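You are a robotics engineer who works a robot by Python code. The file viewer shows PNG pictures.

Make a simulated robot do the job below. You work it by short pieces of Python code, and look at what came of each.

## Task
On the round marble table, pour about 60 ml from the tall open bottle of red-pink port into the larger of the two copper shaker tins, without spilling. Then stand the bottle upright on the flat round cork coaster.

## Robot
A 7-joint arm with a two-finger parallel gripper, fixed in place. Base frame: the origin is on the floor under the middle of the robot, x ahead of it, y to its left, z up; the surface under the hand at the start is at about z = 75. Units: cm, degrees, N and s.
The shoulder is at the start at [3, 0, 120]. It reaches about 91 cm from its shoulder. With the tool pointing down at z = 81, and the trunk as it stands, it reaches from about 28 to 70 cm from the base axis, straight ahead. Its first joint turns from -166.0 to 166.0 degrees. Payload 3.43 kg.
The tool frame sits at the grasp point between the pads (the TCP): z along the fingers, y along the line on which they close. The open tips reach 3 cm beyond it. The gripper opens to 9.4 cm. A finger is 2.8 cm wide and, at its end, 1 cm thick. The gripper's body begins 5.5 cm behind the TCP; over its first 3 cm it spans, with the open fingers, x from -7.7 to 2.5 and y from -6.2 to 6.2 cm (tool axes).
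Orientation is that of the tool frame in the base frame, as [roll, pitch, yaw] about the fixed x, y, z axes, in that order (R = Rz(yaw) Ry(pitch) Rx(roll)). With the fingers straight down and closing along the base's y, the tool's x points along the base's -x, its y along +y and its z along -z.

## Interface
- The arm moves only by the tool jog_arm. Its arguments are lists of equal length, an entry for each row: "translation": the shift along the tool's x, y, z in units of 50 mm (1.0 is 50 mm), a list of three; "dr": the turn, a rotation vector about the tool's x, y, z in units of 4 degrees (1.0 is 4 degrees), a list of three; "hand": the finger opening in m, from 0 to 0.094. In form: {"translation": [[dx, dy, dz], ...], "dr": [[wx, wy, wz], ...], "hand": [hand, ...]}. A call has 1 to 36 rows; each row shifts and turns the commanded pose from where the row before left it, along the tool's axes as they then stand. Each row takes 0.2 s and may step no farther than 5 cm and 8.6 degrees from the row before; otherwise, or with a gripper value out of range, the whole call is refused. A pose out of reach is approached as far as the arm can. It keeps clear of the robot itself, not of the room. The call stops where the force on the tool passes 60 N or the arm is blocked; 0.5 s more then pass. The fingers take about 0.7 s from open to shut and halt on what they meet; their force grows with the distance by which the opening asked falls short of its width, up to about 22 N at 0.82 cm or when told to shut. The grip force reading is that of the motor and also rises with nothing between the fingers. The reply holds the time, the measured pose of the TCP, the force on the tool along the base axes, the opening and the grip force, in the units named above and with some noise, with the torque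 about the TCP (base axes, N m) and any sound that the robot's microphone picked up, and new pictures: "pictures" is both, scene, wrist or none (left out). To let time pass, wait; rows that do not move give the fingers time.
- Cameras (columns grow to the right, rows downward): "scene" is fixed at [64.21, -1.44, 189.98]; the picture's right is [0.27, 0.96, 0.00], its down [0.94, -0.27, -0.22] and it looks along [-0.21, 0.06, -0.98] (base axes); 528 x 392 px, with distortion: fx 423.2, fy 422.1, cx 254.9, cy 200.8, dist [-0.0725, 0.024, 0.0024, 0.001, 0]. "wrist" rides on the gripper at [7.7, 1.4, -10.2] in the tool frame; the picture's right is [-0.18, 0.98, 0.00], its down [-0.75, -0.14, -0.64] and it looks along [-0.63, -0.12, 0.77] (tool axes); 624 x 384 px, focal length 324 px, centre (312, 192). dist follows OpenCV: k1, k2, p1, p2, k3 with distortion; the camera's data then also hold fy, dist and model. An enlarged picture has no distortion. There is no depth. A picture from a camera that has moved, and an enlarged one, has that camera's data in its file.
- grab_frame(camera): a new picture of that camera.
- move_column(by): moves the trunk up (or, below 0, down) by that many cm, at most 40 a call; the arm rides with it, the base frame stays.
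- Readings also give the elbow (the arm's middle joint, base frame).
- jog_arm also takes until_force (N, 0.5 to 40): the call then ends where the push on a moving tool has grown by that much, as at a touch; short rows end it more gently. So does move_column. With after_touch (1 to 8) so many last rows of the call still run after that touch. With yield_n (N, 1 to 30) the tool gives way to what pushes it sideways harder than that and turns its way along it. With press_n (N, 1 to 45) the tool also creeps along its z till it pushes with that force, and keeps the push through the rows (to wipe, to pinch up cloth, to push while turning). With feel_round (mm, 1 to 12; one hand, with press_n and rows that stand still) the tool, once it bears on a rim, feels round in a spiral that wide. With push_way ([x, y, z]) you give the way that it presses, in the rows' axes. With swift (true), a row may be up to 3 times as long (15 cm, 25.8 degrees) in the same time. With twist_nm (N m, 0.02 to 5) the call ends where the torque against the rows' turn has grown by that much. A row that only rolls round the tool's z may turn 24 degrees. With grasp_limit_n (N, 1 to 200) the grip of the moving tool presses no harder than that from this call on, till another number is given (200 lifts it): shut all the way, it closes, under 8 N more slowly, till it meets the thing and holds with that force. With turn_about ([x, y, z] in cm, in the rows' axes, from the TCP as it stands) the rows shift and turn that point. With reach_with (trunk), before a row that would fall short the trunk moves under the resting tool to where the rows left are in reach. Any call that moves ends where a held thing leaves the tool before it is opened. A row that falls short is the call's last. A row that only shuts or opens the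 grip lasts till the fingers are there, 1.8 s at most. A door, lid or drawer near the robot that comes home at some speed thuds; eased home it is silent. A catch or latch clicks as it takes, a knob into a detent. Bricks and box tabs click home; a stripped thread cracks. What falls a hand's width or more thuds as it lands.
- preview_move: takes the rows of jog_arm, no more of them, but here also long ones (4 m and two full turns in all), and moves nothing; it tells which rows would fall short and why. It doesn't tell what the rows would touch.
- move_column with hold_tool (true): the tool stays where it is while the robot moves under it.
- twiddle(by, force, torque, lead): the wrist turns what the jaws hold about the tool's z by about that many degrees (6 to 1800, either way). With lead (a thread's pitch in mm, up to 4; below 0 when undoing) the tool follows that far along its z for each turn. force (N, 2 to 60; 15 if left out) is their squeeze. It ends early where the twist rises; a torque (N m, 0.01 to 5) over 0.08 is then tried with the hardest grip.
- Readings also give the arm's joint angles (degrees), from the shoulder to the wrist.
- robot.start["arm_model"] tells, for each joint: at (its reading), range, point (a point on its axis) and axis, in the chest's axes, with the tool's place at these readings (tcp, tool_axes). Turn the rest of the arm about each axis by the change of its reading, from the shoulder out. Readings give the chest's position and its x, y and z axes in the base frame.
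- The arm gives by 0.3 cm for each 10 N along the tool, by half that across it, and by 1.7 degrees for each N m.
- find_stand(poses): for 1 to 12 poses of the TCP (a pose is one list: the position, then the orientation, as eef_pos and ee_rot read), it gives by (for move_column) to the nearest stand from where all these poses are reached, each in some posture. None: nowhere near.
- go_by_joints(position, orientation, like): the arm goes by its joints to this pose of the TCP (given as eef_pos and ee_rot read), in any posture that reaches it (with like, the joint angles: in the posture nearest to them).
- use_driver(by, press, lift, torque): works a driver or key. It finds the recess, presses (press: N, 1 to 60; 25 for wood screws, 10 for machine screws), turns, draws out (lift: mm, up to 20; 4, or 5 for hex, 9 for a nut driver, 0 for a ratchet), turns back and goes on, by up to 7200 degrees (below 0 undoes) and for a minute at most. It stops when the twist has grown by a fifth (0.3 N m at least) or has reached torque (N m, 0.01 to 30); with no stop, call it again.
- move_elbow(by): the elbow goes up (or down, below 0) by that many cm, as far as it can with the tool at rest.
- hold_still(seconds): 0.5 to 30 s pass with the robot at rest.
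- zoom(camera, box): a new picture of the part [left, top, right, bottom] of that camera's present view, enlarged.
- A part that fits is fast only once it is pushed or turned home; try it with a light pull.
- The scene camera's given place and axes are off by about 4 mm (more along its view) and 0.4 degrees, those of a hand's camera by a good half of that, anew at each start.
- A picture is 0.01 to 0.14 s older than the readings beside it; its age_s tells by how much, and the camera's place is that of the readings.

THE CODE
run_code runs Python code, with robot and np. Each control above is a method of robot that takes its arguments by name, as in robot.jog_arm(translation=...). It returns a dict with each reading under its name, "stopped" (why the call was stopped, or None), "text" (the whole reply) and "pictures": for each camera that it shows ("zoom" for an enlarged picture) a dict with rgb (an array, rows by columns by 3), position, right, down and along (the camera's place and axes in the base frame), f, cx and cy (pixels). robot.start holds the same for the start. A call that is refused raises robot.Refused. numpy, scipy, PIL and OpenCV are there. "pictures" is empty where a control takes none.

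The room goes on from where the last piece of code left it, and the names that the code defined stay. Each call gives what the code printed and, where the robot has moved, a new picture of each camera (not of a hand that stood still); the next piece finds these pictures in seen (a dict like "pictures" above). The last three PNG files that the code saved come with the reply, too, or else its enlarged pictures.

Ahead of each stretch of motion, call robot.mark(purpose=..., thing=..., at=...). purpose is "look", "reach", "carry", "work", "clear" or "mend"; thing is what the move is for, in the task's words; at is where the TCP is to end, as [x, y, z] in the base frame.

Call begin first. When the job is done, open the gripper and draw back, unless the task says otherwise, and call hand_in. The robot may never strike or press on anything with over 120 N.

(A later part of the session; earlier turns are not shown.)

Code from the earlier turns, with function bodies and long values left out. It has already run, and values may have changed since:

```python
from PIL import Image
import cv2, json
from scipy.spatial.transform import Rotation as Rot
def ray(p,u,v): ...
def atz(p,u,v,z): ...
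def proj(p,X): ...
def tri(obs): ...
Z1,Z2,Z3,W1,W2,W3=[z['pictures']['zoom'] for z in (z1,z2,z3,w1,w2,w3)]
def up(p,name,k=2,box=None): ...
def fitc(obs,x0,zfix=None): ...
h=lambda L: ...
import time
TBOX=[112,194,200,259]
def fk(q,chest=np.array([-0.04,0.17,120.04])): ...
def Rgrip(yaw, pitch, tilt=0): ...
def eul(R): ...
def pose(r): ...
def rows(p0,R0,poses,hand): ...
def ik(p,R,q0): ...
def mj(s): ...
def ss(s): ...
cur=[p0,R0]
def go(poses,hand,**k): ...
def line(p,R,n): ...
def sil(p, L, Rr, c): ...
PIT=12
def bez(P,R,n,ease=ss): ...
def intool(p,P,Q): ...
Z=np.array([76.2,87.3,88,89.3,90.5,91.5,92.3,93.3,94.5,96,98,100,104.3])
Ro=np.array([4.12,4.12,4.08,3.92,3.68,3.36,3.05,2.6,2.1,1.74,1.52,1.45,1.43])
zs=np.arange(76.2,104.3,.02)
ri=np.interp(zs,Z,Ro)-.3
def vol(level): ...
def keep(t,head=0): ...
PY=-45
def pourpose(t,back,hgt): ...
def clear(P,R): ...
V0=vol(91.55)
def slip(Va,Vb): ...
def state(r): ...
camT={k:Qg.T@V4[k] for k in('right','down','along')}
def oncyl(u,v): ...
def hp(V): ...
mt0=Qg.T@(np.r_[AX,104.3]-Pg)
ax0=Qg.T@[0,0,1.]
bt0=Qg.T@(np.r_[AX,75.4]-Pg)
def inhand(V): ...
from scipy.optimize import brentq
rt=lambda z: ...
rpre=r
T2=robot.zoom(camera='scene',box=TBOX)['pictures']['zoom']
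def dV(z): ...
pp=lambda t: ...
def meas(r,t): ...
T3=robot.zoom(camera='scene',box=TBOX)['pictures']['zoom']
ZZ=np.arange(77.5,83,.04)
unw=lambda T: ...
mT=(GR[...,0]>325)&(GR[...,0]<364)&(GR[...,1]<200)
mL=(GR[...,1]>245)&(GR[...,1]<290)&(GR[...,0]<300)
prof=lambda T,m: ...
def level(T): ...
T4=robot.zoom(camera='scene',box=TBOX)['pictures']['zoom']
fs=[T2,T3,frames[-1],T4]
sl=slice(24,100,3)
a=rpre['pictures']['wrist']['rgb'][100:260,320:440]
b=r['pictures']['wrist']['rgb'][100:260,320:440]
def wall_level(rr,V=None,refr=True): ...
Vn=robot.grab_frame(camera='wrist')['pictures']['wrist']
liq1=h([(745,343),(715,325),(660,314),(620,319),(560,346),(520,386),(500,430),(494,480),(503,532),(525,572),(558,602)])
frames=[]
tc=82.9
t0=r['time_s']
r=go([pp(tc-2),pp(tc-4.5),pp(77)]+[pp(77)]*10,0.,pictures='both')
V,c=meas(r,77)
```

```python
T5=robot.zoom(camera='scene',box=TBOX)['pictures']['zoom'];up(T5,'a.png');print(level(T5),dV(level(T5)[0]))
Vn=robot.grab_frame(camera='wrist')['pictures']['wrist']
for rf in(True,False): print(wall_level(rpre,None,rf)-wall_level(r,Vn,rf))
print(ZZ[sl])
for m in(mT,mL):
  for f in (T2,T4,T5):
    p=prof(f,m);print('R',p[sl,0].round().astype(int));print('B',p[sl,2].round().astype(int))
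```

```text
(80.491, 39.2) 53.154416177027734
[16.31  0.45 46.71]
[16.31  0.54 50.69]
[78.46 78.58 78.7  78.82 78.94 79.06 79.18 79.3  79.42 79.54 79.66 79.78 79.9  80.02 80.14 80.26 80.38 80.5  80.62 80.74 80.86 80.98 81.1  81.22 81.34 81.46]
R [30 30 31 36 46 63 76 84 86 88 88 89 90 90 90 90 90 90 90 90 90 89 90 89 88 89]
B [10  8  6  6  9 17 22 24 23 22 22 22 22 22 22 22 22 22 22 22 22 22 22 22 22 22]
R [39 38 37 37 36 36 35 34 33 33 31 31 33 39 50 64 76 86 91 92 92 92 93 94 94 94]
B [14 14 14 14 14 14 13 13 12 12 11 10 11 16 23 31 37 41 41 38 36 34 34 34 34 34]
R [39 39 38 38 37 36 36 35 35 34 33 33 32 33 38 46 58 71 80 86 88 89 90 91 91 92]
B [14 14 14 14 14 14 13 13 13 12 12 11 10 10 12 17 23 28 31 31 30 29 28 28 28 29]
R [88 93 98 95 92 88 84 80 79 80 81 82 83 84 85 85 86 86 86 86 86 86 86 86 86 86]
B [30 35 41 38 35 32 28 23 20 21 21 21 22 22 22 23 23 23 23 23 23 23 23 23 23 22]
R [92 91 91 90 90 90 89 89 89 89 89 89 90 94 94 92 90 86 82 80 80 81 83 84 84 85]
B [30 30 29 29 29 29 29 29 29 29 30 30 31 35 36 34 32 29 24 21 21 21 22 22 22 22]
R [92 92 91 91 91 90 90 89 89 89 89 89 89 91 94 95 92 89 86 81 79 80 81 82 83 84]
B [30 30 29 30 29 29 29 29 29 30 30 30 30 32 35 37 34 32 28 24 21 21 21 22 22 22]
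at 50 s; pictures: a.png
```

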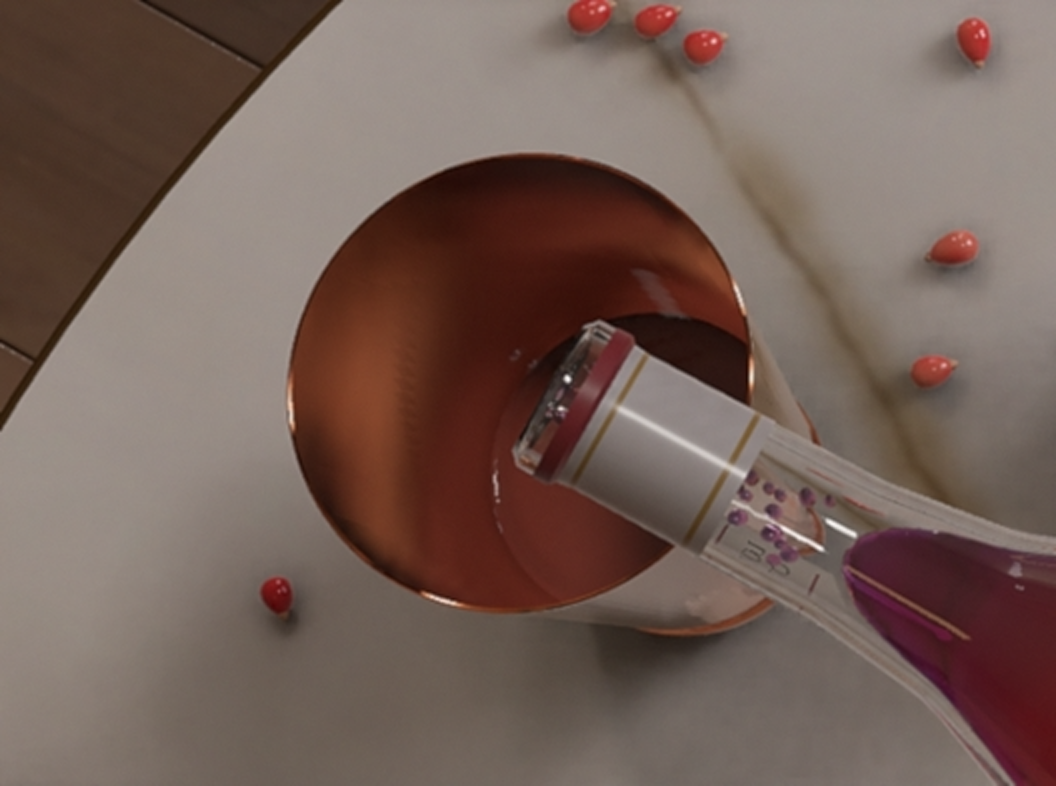

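```python
log=[];frames=[];tc=83.4
r=go([pp(77+(tc-77)*ss(i/7)) for i in range(1,8)],0.);V,c=meas(r,tc);t0=r['time_s']
while True:
    Vc=V-(5.5 if c<26 else 0);el=r['time_s']-t0
    if r['stopped'] or el>3.4 or (Vc>=58.3 and el>.4): break
    if len(log)>=3 and log[-1][5]-log[-3][5]<2: tc+=.15
    r=go([pp(tc)]*2,0.);V,c=meas(r,tc)
r=go([pp(tc-2),pp(tc-4.5),pp(77)]+[pp(77)]*10,0.,pictures='both');print(r['text']);V,c=meas(r,77)
time.sleep(1.)
T6=robot.zoom(camera='scene',box=TBOX)['pictures']['zoom'];up(T6,'a.png');print(level(T6),dV(level(T6)[0]))
Vn=robot.grab_frame(camera='wrist')['pictures']['wrist']
for rf in(True,False): print(wall_level(rpre,None,rf)-wall_level(r,None,rf),wall_level(rpre,None,rf)-wall_level(r,Vn,rf))
```

```text
(51.7, 83.4, 81.72, 80.655, 17.5, 59.3)
(52.2, 83.4, 81.72, 80.71, 16.5, 61.4)
(52.7, 83.4, 81.51, 80.68, 15.7, 60.3)
(53.2, 83.55, 81.51, 80.767, 15.3, 63.6)
(53.7, 83.55, 81.51, 80.73, 14.4, 62.2)
(54.2, 83.7, 82.02, 80.811, 13.7, 65.2)
time_s: 56.9
eef_pos: [55.41, -5.62, 91.82]
ee_rot: [92.7, 12.6, 57.4]
wrist_force: [-0.6, 0.1, -11.1]
mean force: [-0.17, -0.15, -11.1]
wrist_torque: [-0.06, 0.21, 0.01]
grip_width: 8.66
grip_force: 21.7
joint angles: [-43.1, 84.2, -33.3, 113.2, 60.1, -63.1, 105.9]
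elbow: [31.24, 23.38, 120.47]
joints allow a turn about the tool's z of: [170.0, -310.0]
trunk travel left (down, up): [-21.0, 38.0]
chest position: [0.06, 0.05, 120.07]
chest axes: [[1.0, 0.0, -0.001], [0.0, 1.0, 0.0], [0.001, 0.0, 1.0]]
(56.9, 77, 75.47, 80.842, 14.1, 66.4)
(80.834, 14.7) 66.10934062954536
[20.46  0.65 61.62] [20.08  0.64 60.53]
[20.46  0.75 66.35] [20.08  0.74 65.19]
at 57 s; pictures: scene, wrist, a.png
```

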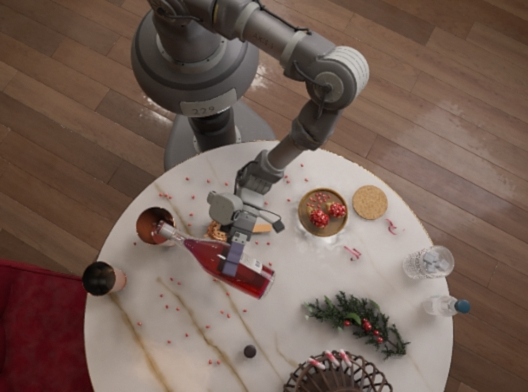

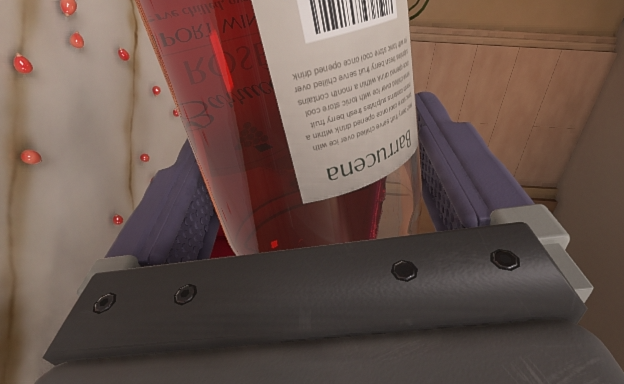

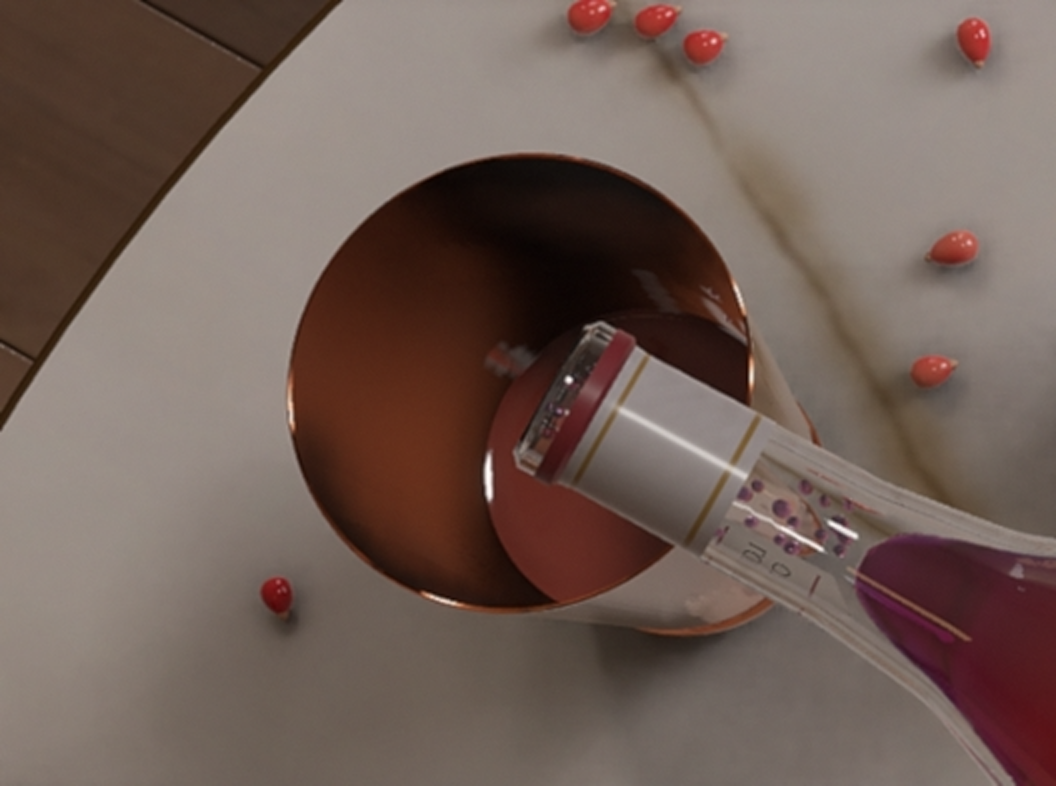

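```python
T6=robot.zoom(camera='scene',box=TBOX)['pictures']['zoom'];print(level(T6),dV(level(T6)[0]))
print('coaster wrist',fitc([(W3,[(344,168),(356,125),(390,90),(440,75),(485,86),(510,115),(355,208),(385,231),(420,237),(465,226)])],[48,36,5,76],75.9))
CO=np.array([48.5,36.1]);CY=15
from scipy.interpolate import CubicSpline, PchipInterpolator
kt=np.array([0,4,8,13,19,25,30,34.])
tl=PchipInterpolator([-1,0,4,8,13,18,34],[77,77,66,43,14,0,0]);yw=PchipInterpolator([0,4,13,30,34],[PY,PY,-33,CY,CY])
kp=np.array([cur[0],pourpose(66,2.2,5.6)[0],[55.6,-4.5,92.8],[55,2.5,95],[52.5,17,96.3],[49.5,31.5,95],[CO[0],CO[1]-.2,90.8],[CO[0],CO[1],88.6]])
sp=CubicSpline(kt,kp,bc_type='clamped')
path=[(sp(i),Rgrip(float(yw(i)),PIT,float(tl(i)))) for i in range(1,35)]
print([(p[0].round(1).tolist(),float(clear(*p)[0]),float(clear(*p)[1])) for p in path])
pv=robot.preview_move(**rows(cur[0],cur[1],path,0.))['text'];print(pv)
assert 'every row' in pv and min(clear(*p)[1] for p in path)>1.3
robot.mark(purpose='carry',thing='bottle of port to the flat round cork coaster',at=[CO[0],CO[1],86.4])
r=go(path+[path[-1]]*2,0.,pictures='both');print(r['text'])
q,e=inhand(r['pictures']['wrist']);Rq=Rot.from_rotvec(np.radians(q[:3]));P,Q=pose(r)
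print(q,e,'axis',np.degrees(Q@Rq.apply(ax0))[:2],'bottom',P+Q@(Rq.apply(bt0)+q[3:]))
C1=robot.zoom(camera='scene',box=[310,145,430,235])['pictures']['zoom'];up(C1,'a.png')
T7=robot.zoom(camera='scene',box=TBOX)['pictures']['zoom'];up(T7,'b.png');print(level(T7),dV(level(T7)[0]))
```

```text
(80.835, 14.2) 66.1474200282023
coaster wrist (array([48.77, 35.89,  4.98]), np.float64(0.13076068427186538))
[([55.3, -5.5, 91.8], 9.6, 1.8), ([55.2, -5.6, 91.7], 9.1, 2.3), ([55.2, -5.7, 91.6], 8.5, 3.1), ([55.2, -5.7, 91.6], 7.9, 4.0), ([55.2, -5.6, 91.7], 7.4, 5.2), ([55.4, -5.5, 92.0], 7.0, 6.8), ([55.5, -5.1, 92.4], 6.7, 8.6), ([55.6, -4.5, 92.8], 6.6, 9.9), ([55.6, -3.6, 93.3], 6.7, 11.2), ([55.6, -2.5, 93.7], 6.8, 12.5), ([55.4, -1.0, 94.2], 7.2, 14.0), ([55.3, 0.6, 94.6], 7.6, 15.5), ([55.0, 2.5, 95.0], 8.1, 17.2), ([54.7, 4.6, 95.3], 8.6, 18.9), ([54.3, 6.8, 95.6], 9.0, 20.8), ([53.9, 9.2, 95.9], 9.4, 22.7), ([53.5, 11.7, 96.1], 9.8, 24.7), ([53.0, 14.3, 96.2], 9.9, 26.9), ([52.5, 17.0, 96.3], 10.0, 29.3), ([52.0, 19.7, 96.3], 10.0, 31.8), ([51.4, 22.4, 96.3], 10.0, 34.4), ([50.9, 25.0, 96.1], 9.8, 36.8), ([50.4, 27.5, 95.9], 9.6, 39.1), ([49.9, 29.6, 95.5], 9.2, 41.2), ([49.5, 31.5, 95.0], 8.7, 43.0), ([49.2, 33.0, 94.3], 8.0, 44.5), ([48.9, 34.1, 93.5], 7.2, 45.6), ([48.7, 35.0, 92.6], 6.3, 46.4), ([48.6, 35.5, 91.7], 5.4, 46.9), ([48.5, 35.9, 90.8], 4.5, 47.3), ([48.5, 36.1, 90.0], 3.7, 47.5), ([48.5, 36.1, 89.3], 3.0, 47.5), ([48.5, 36.1, 88.8], 2.5, 47.5), ([48.5, 36.1, 88.6], 2.3, 47.5)]
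every row is in reach
time_s: 64.2
eef_pos: [48.59, 36.21, 88.65]
ee_rot: [179.2, 78.0, -165.9]
wrist_force: [0.5, 0.0, -10.1]
mean force: [0.11, 0.03, -11.29]
wrist_torque: [-0.01, 0.06, 0.05]
grip_width: 8.66
grip_force: 22.2
joint angles: [-86.8, 87.4, -40.9, 105.4, 48.8, -48.0, 34.3]
elbow: [7.63, 36.42, 118.56]
joints allow a turn about the tool's z of: [250.0, -260.0]
trunk travel left (down, up): [-21.0, 38.0]
chest position: [0.06, 0.01, 119.54]
chest axes: [[1.0, 0.0, -0.0008], [0.0, 1.0, -0.0007], [0.0008, 0.0007, 1.0]]
[ 1.34  2.02 -1.69  0.12 -0.02  0.06] 0.08309656503180918 axis [1.51 2.21] bottom [48.46 35.89 78.06]
(80.776, 40.6) 63.90382565385935
at 64 s; pictures: scene, wrist, a.png, b.png
```

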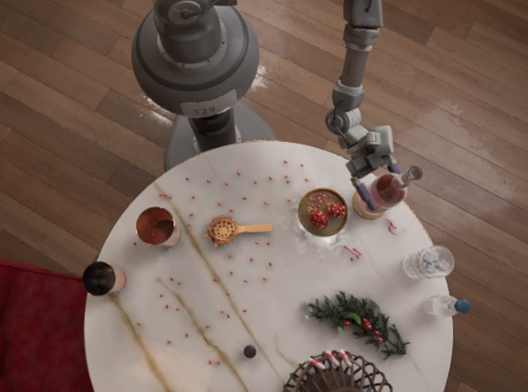

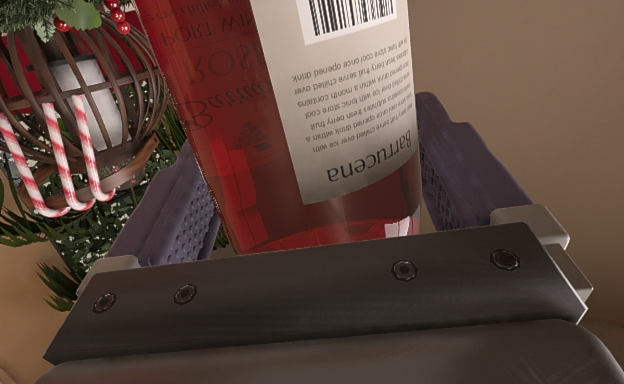

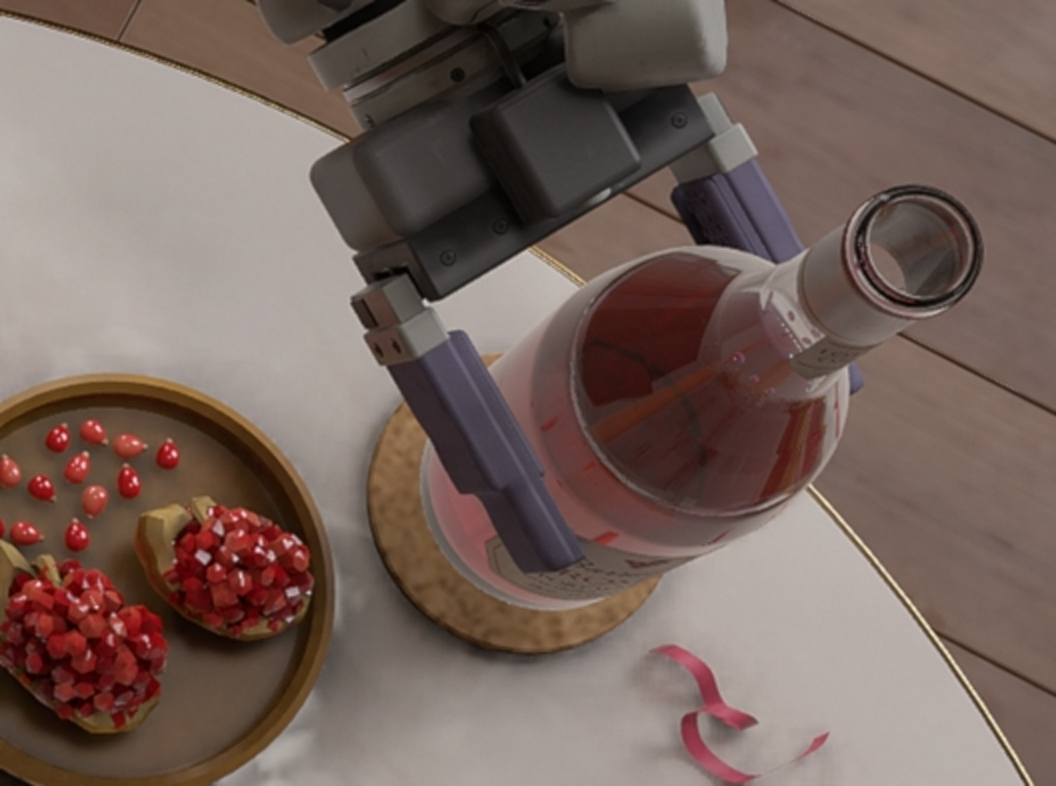

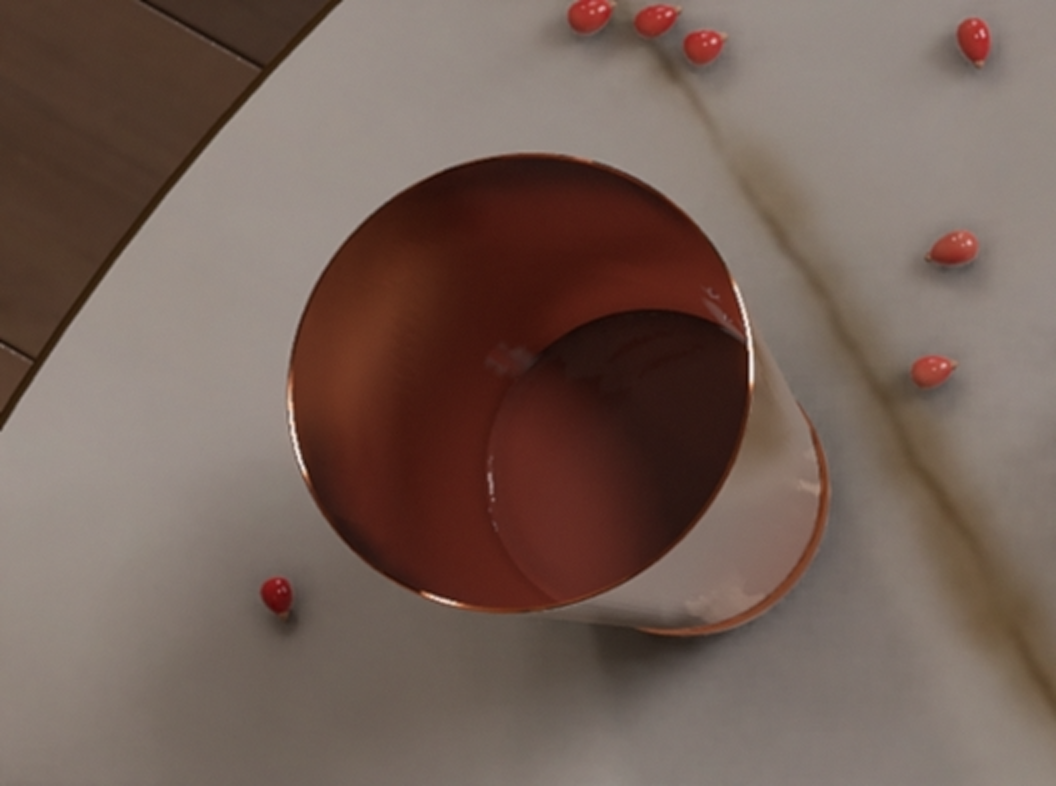

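```python
bs,_=fitc([(C1,h([(421,470),(424,510),(445,555),(480,588),(520,606),(560,611)]))],[48,36,4,78],78.4)
mo=atz(C1,*h([(917,247)])[0],106.9);print(bs,mo,np.degrees((mo[:2]-bs[:2])/28.6))
A=Q@Rq.apply(ax0);bot=P+Q@(Rq.apply(bt0)+q[3:])
Cr=Rot.from_rotvec(np.cross(A,[0,0,1.]));Rn=Cr.as_matrix()@cur[1]
shift=np.r_[np.array([48.6,36.0])-(P+Cr.apply(bot-P))[:2],0];print(shift)
Pn=cur[0]+shift-[0,0,1.3]
path=line(Pn,Rn,4)+[(Pn-[0,0,.14*i],Rn) for i in range(1,12)]
r=go(path,0.,until_force=8,pictures='both');print(r['text'])
q,e=inhand(r['pictures']['wrist']);Rq=Rot.from_rotvec(np.radians(q[:3]));P,Q=pose(r)
print(q,e,'axis',np.degrees(Q@Rq.apply(ax0))[:2],'bottom',P+Q@(Rq.apply(bt0)+q[3:]))
C2=robot.zoom(camera='scene',box=[310,145,430,235])['pictures']['zoom'];up(C2,'a.png')
```

```text
[48.6  36.31  3.97] [ 49.48  37.1  106.9 ] [1.76 1.57]
[-0.14 -0.3   0.  ]
time_s: 67.4
eef_pos: [48.19, 35.8, 86.55]
ee_rot: [169.3, 79.7, -175.6]
wrist_force: [-0.9, -0.2, -6.3]
wrist_torque: [0.02, 0.0, 0.05]
grip_width: 8.66
grip_force: 21.7
joint angles: [-86.2, 90.9, -39.2, 102.7, 52.2, -50.9, 34.9]
elbow: [7.62, 35.89, 116.16]
joints allow a turn about the tool's z of: [240.0, -250.0]
trunk travel left (down, up): [-20.6, 38.4]
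chest position: [0.02, -0.02, 119.53]
chest axes: [[1.0, -0.0001, -0.0004], [0.0001, 1.0, -0.0004], [0.0004, 0.0004, 1.0]]
stopped in row 13: the force on the tool changed by as much as was asked; the commanded pose now lies on the row's line, as far along as the tool got
[ 1.32  1.95 -1.69  0.12 -0.02  0.07] 0.07441277533351354 axis [0.09 0.03] bottom [48.33 35.89 75.96]
at 67 s; pictures: scene, wrist, a.png
```

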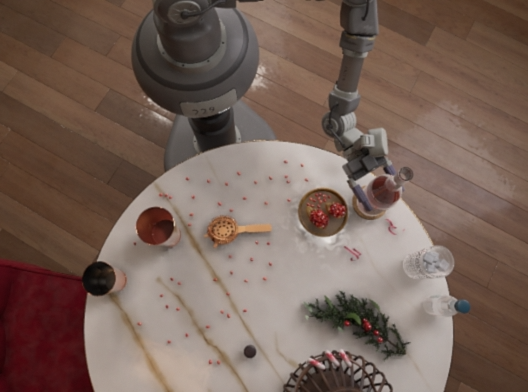

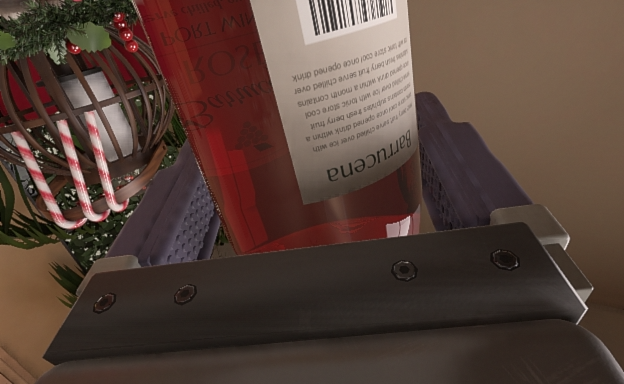

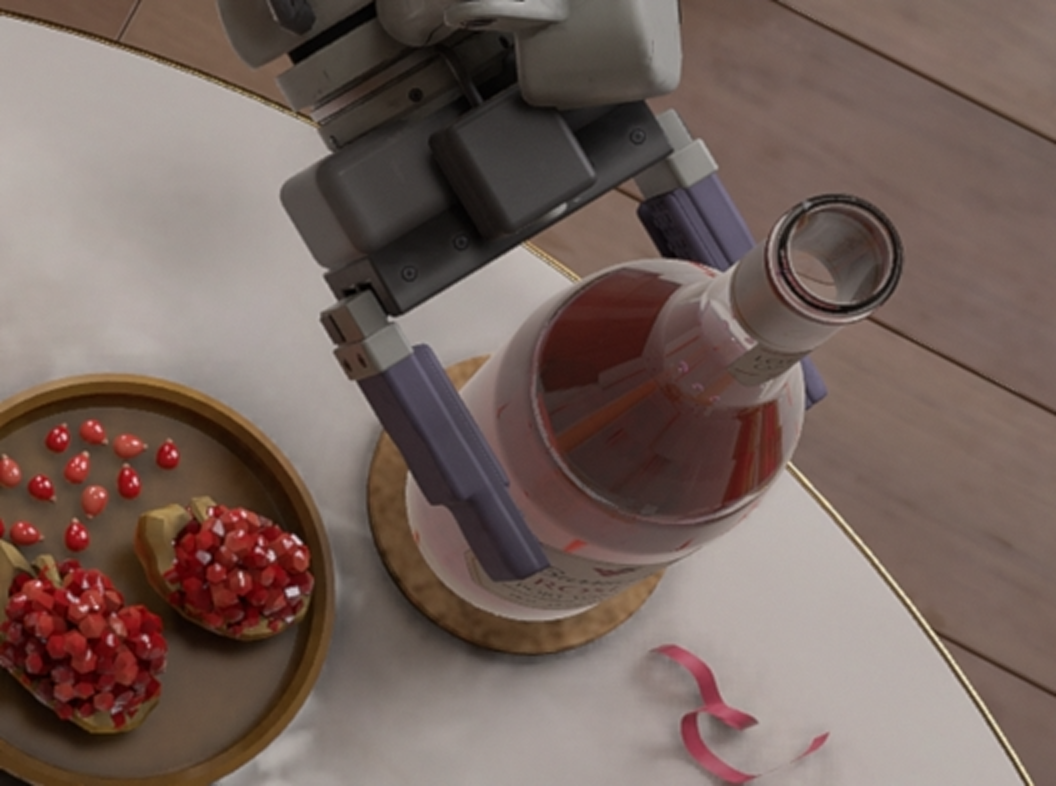

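```python
cur[0]=P.copy();end=P-12*cur[1][:,2]+[0,0,1.5]
robot.mark(purpose='clear',thing='bottle of port on the cork coaster',at=end.round(1).tolist())
path=[(cur[0],cur[1])]+bez([P-7*cur[1][:,2],end],cur[1],11)
pv=robot.preview_move(**rows(cur[0],cur[1],path,.094))['text'];print(pv);assert 'every row' in pv
r=go(path[:1],.094);print(r['grip_width'],r['wrist_force'],r['eef_pos'])
assert r['grip_width']>9.3 and np.linalg.norm(r['wrist_force'])<3
r=go(path[1:],.094,pictures='both');print(r['text'])
C3=robot.zoom(camera='scene',box=[310,145,430,235])['pictures']['zoom'];up(C3,'a.png')
B5=robot.zoom(camera='wrist',box=[235,60,405,200])['pictures']['zoom'];up(B5,'b.png')
Z9=robot.zoom(camera='scene',box=[70,180,330,380])['pictures']['zoom'];up(Z9,'c.png')
```

```text
every row is in reach
9.4 [0.3, -0.4, -0.4] [48.24, 35.98, 86.48]
time_s: 71.8
eef_pos: [36.84, 32.64, 90.19]
ee_rot: [169.5, 79.5, -175.6]
wrist_force: [0.1, -0.2, -0.1]
wrist_torque: [-0.01, 0.0, -0.03]
grip_width: 9.4
grip_force: 0.0
joint angles: [-99.1, 83.0, -33.1, 122.5, 58.3, -57.4, 37.9]
elbow: [-0.94, 36.28, 120.62]
joints allow a turn about the tool's z of: [240.0, -270.0]
trunk travel left (down, up): [-20.6, 38.4]
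chest position: [-0.0, 0.02, 119.35]
chest axes: [[1.0, 0.0, 0.0], [0.0, 1.0, -0.0002], [0.0, 0.0002, 1.0]]
at 72 s; pictures: scene, wrist, a.png, b.png, c.png
```

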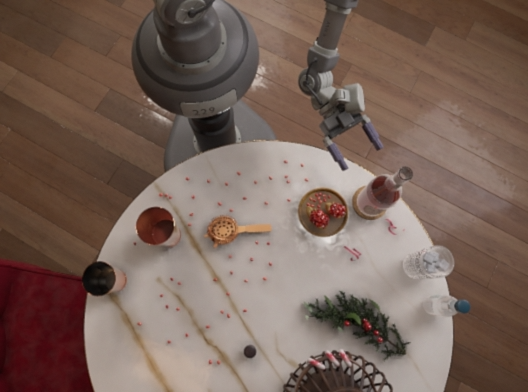

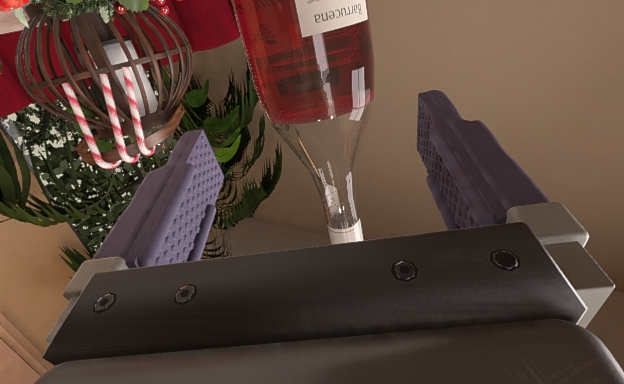

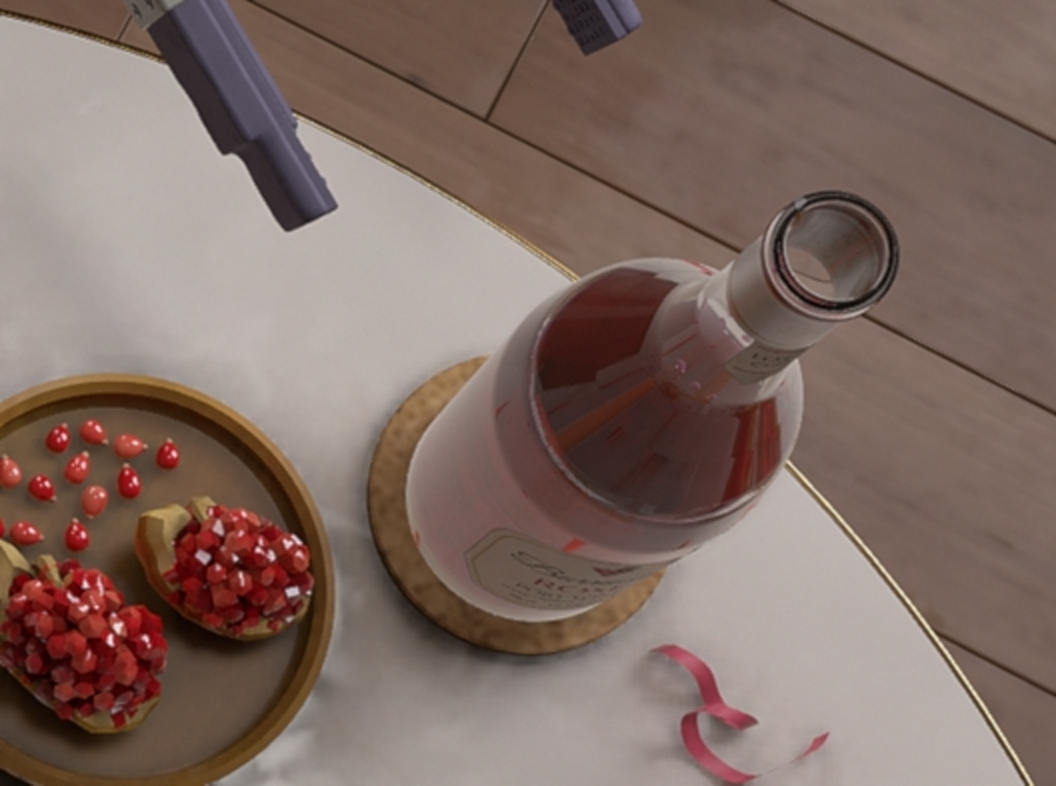

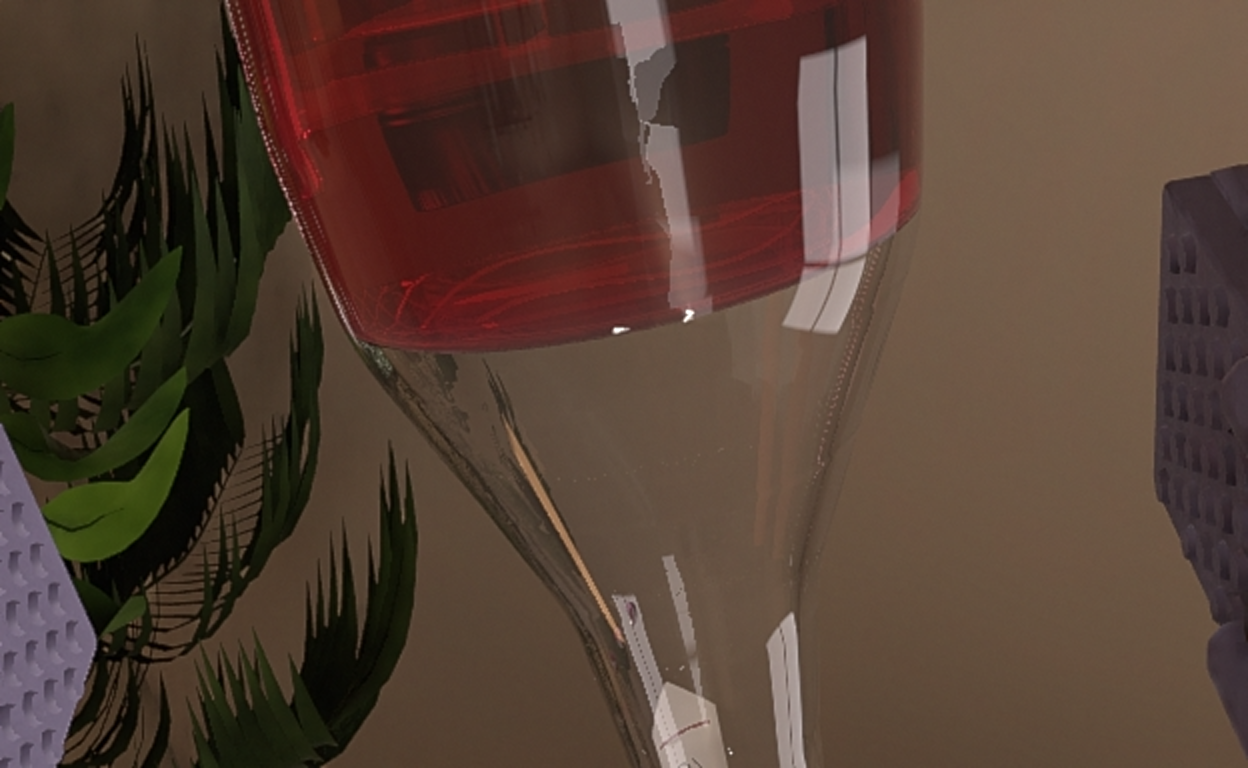

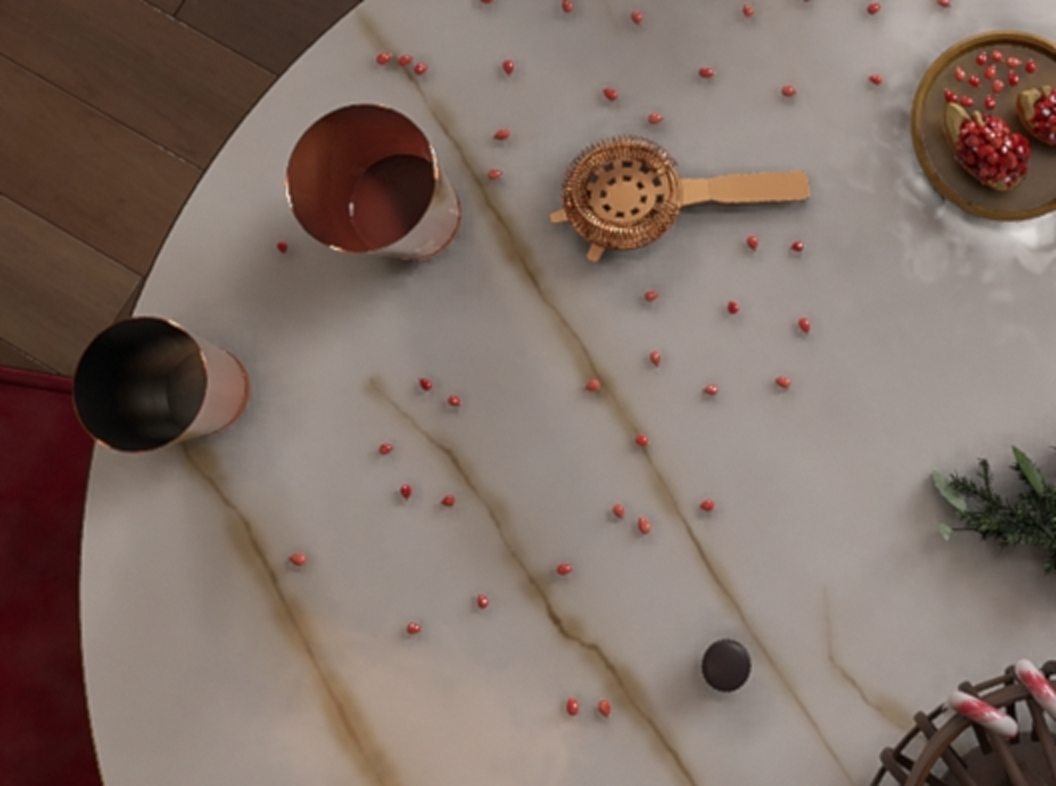

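```python
c2=np.array([48.35,35.9]);zl=[]
for uv in h([(420,350),(480,353),(560,345),(660,326),(740,303),(800,281),(880,240)]):
    zl.append(brentq(lambda z:np.linalg.norm(atz(B5,*uv,z)[:2]-c2)-(np.interp(z-.6,Z,Ro)-.15),88,90.8)-.6)
print(np.array(zl),V0-vol(np.mean(zl)))
T8=robot.zoom(camera='scene',box=TBOX)['pictures']['zoom'];print(dV(level(T8)[0]))
```

```text
[89.66 89.7  89.71 89.73 89.73 89.74 89.81] 62.97601210753771
63.979776801380204
at 72 s; pictures: 137_zoom.png
```

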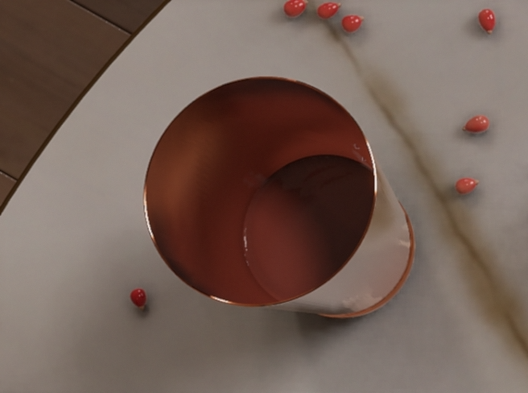

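Request:
hand_in()

```text
Handed in.
```

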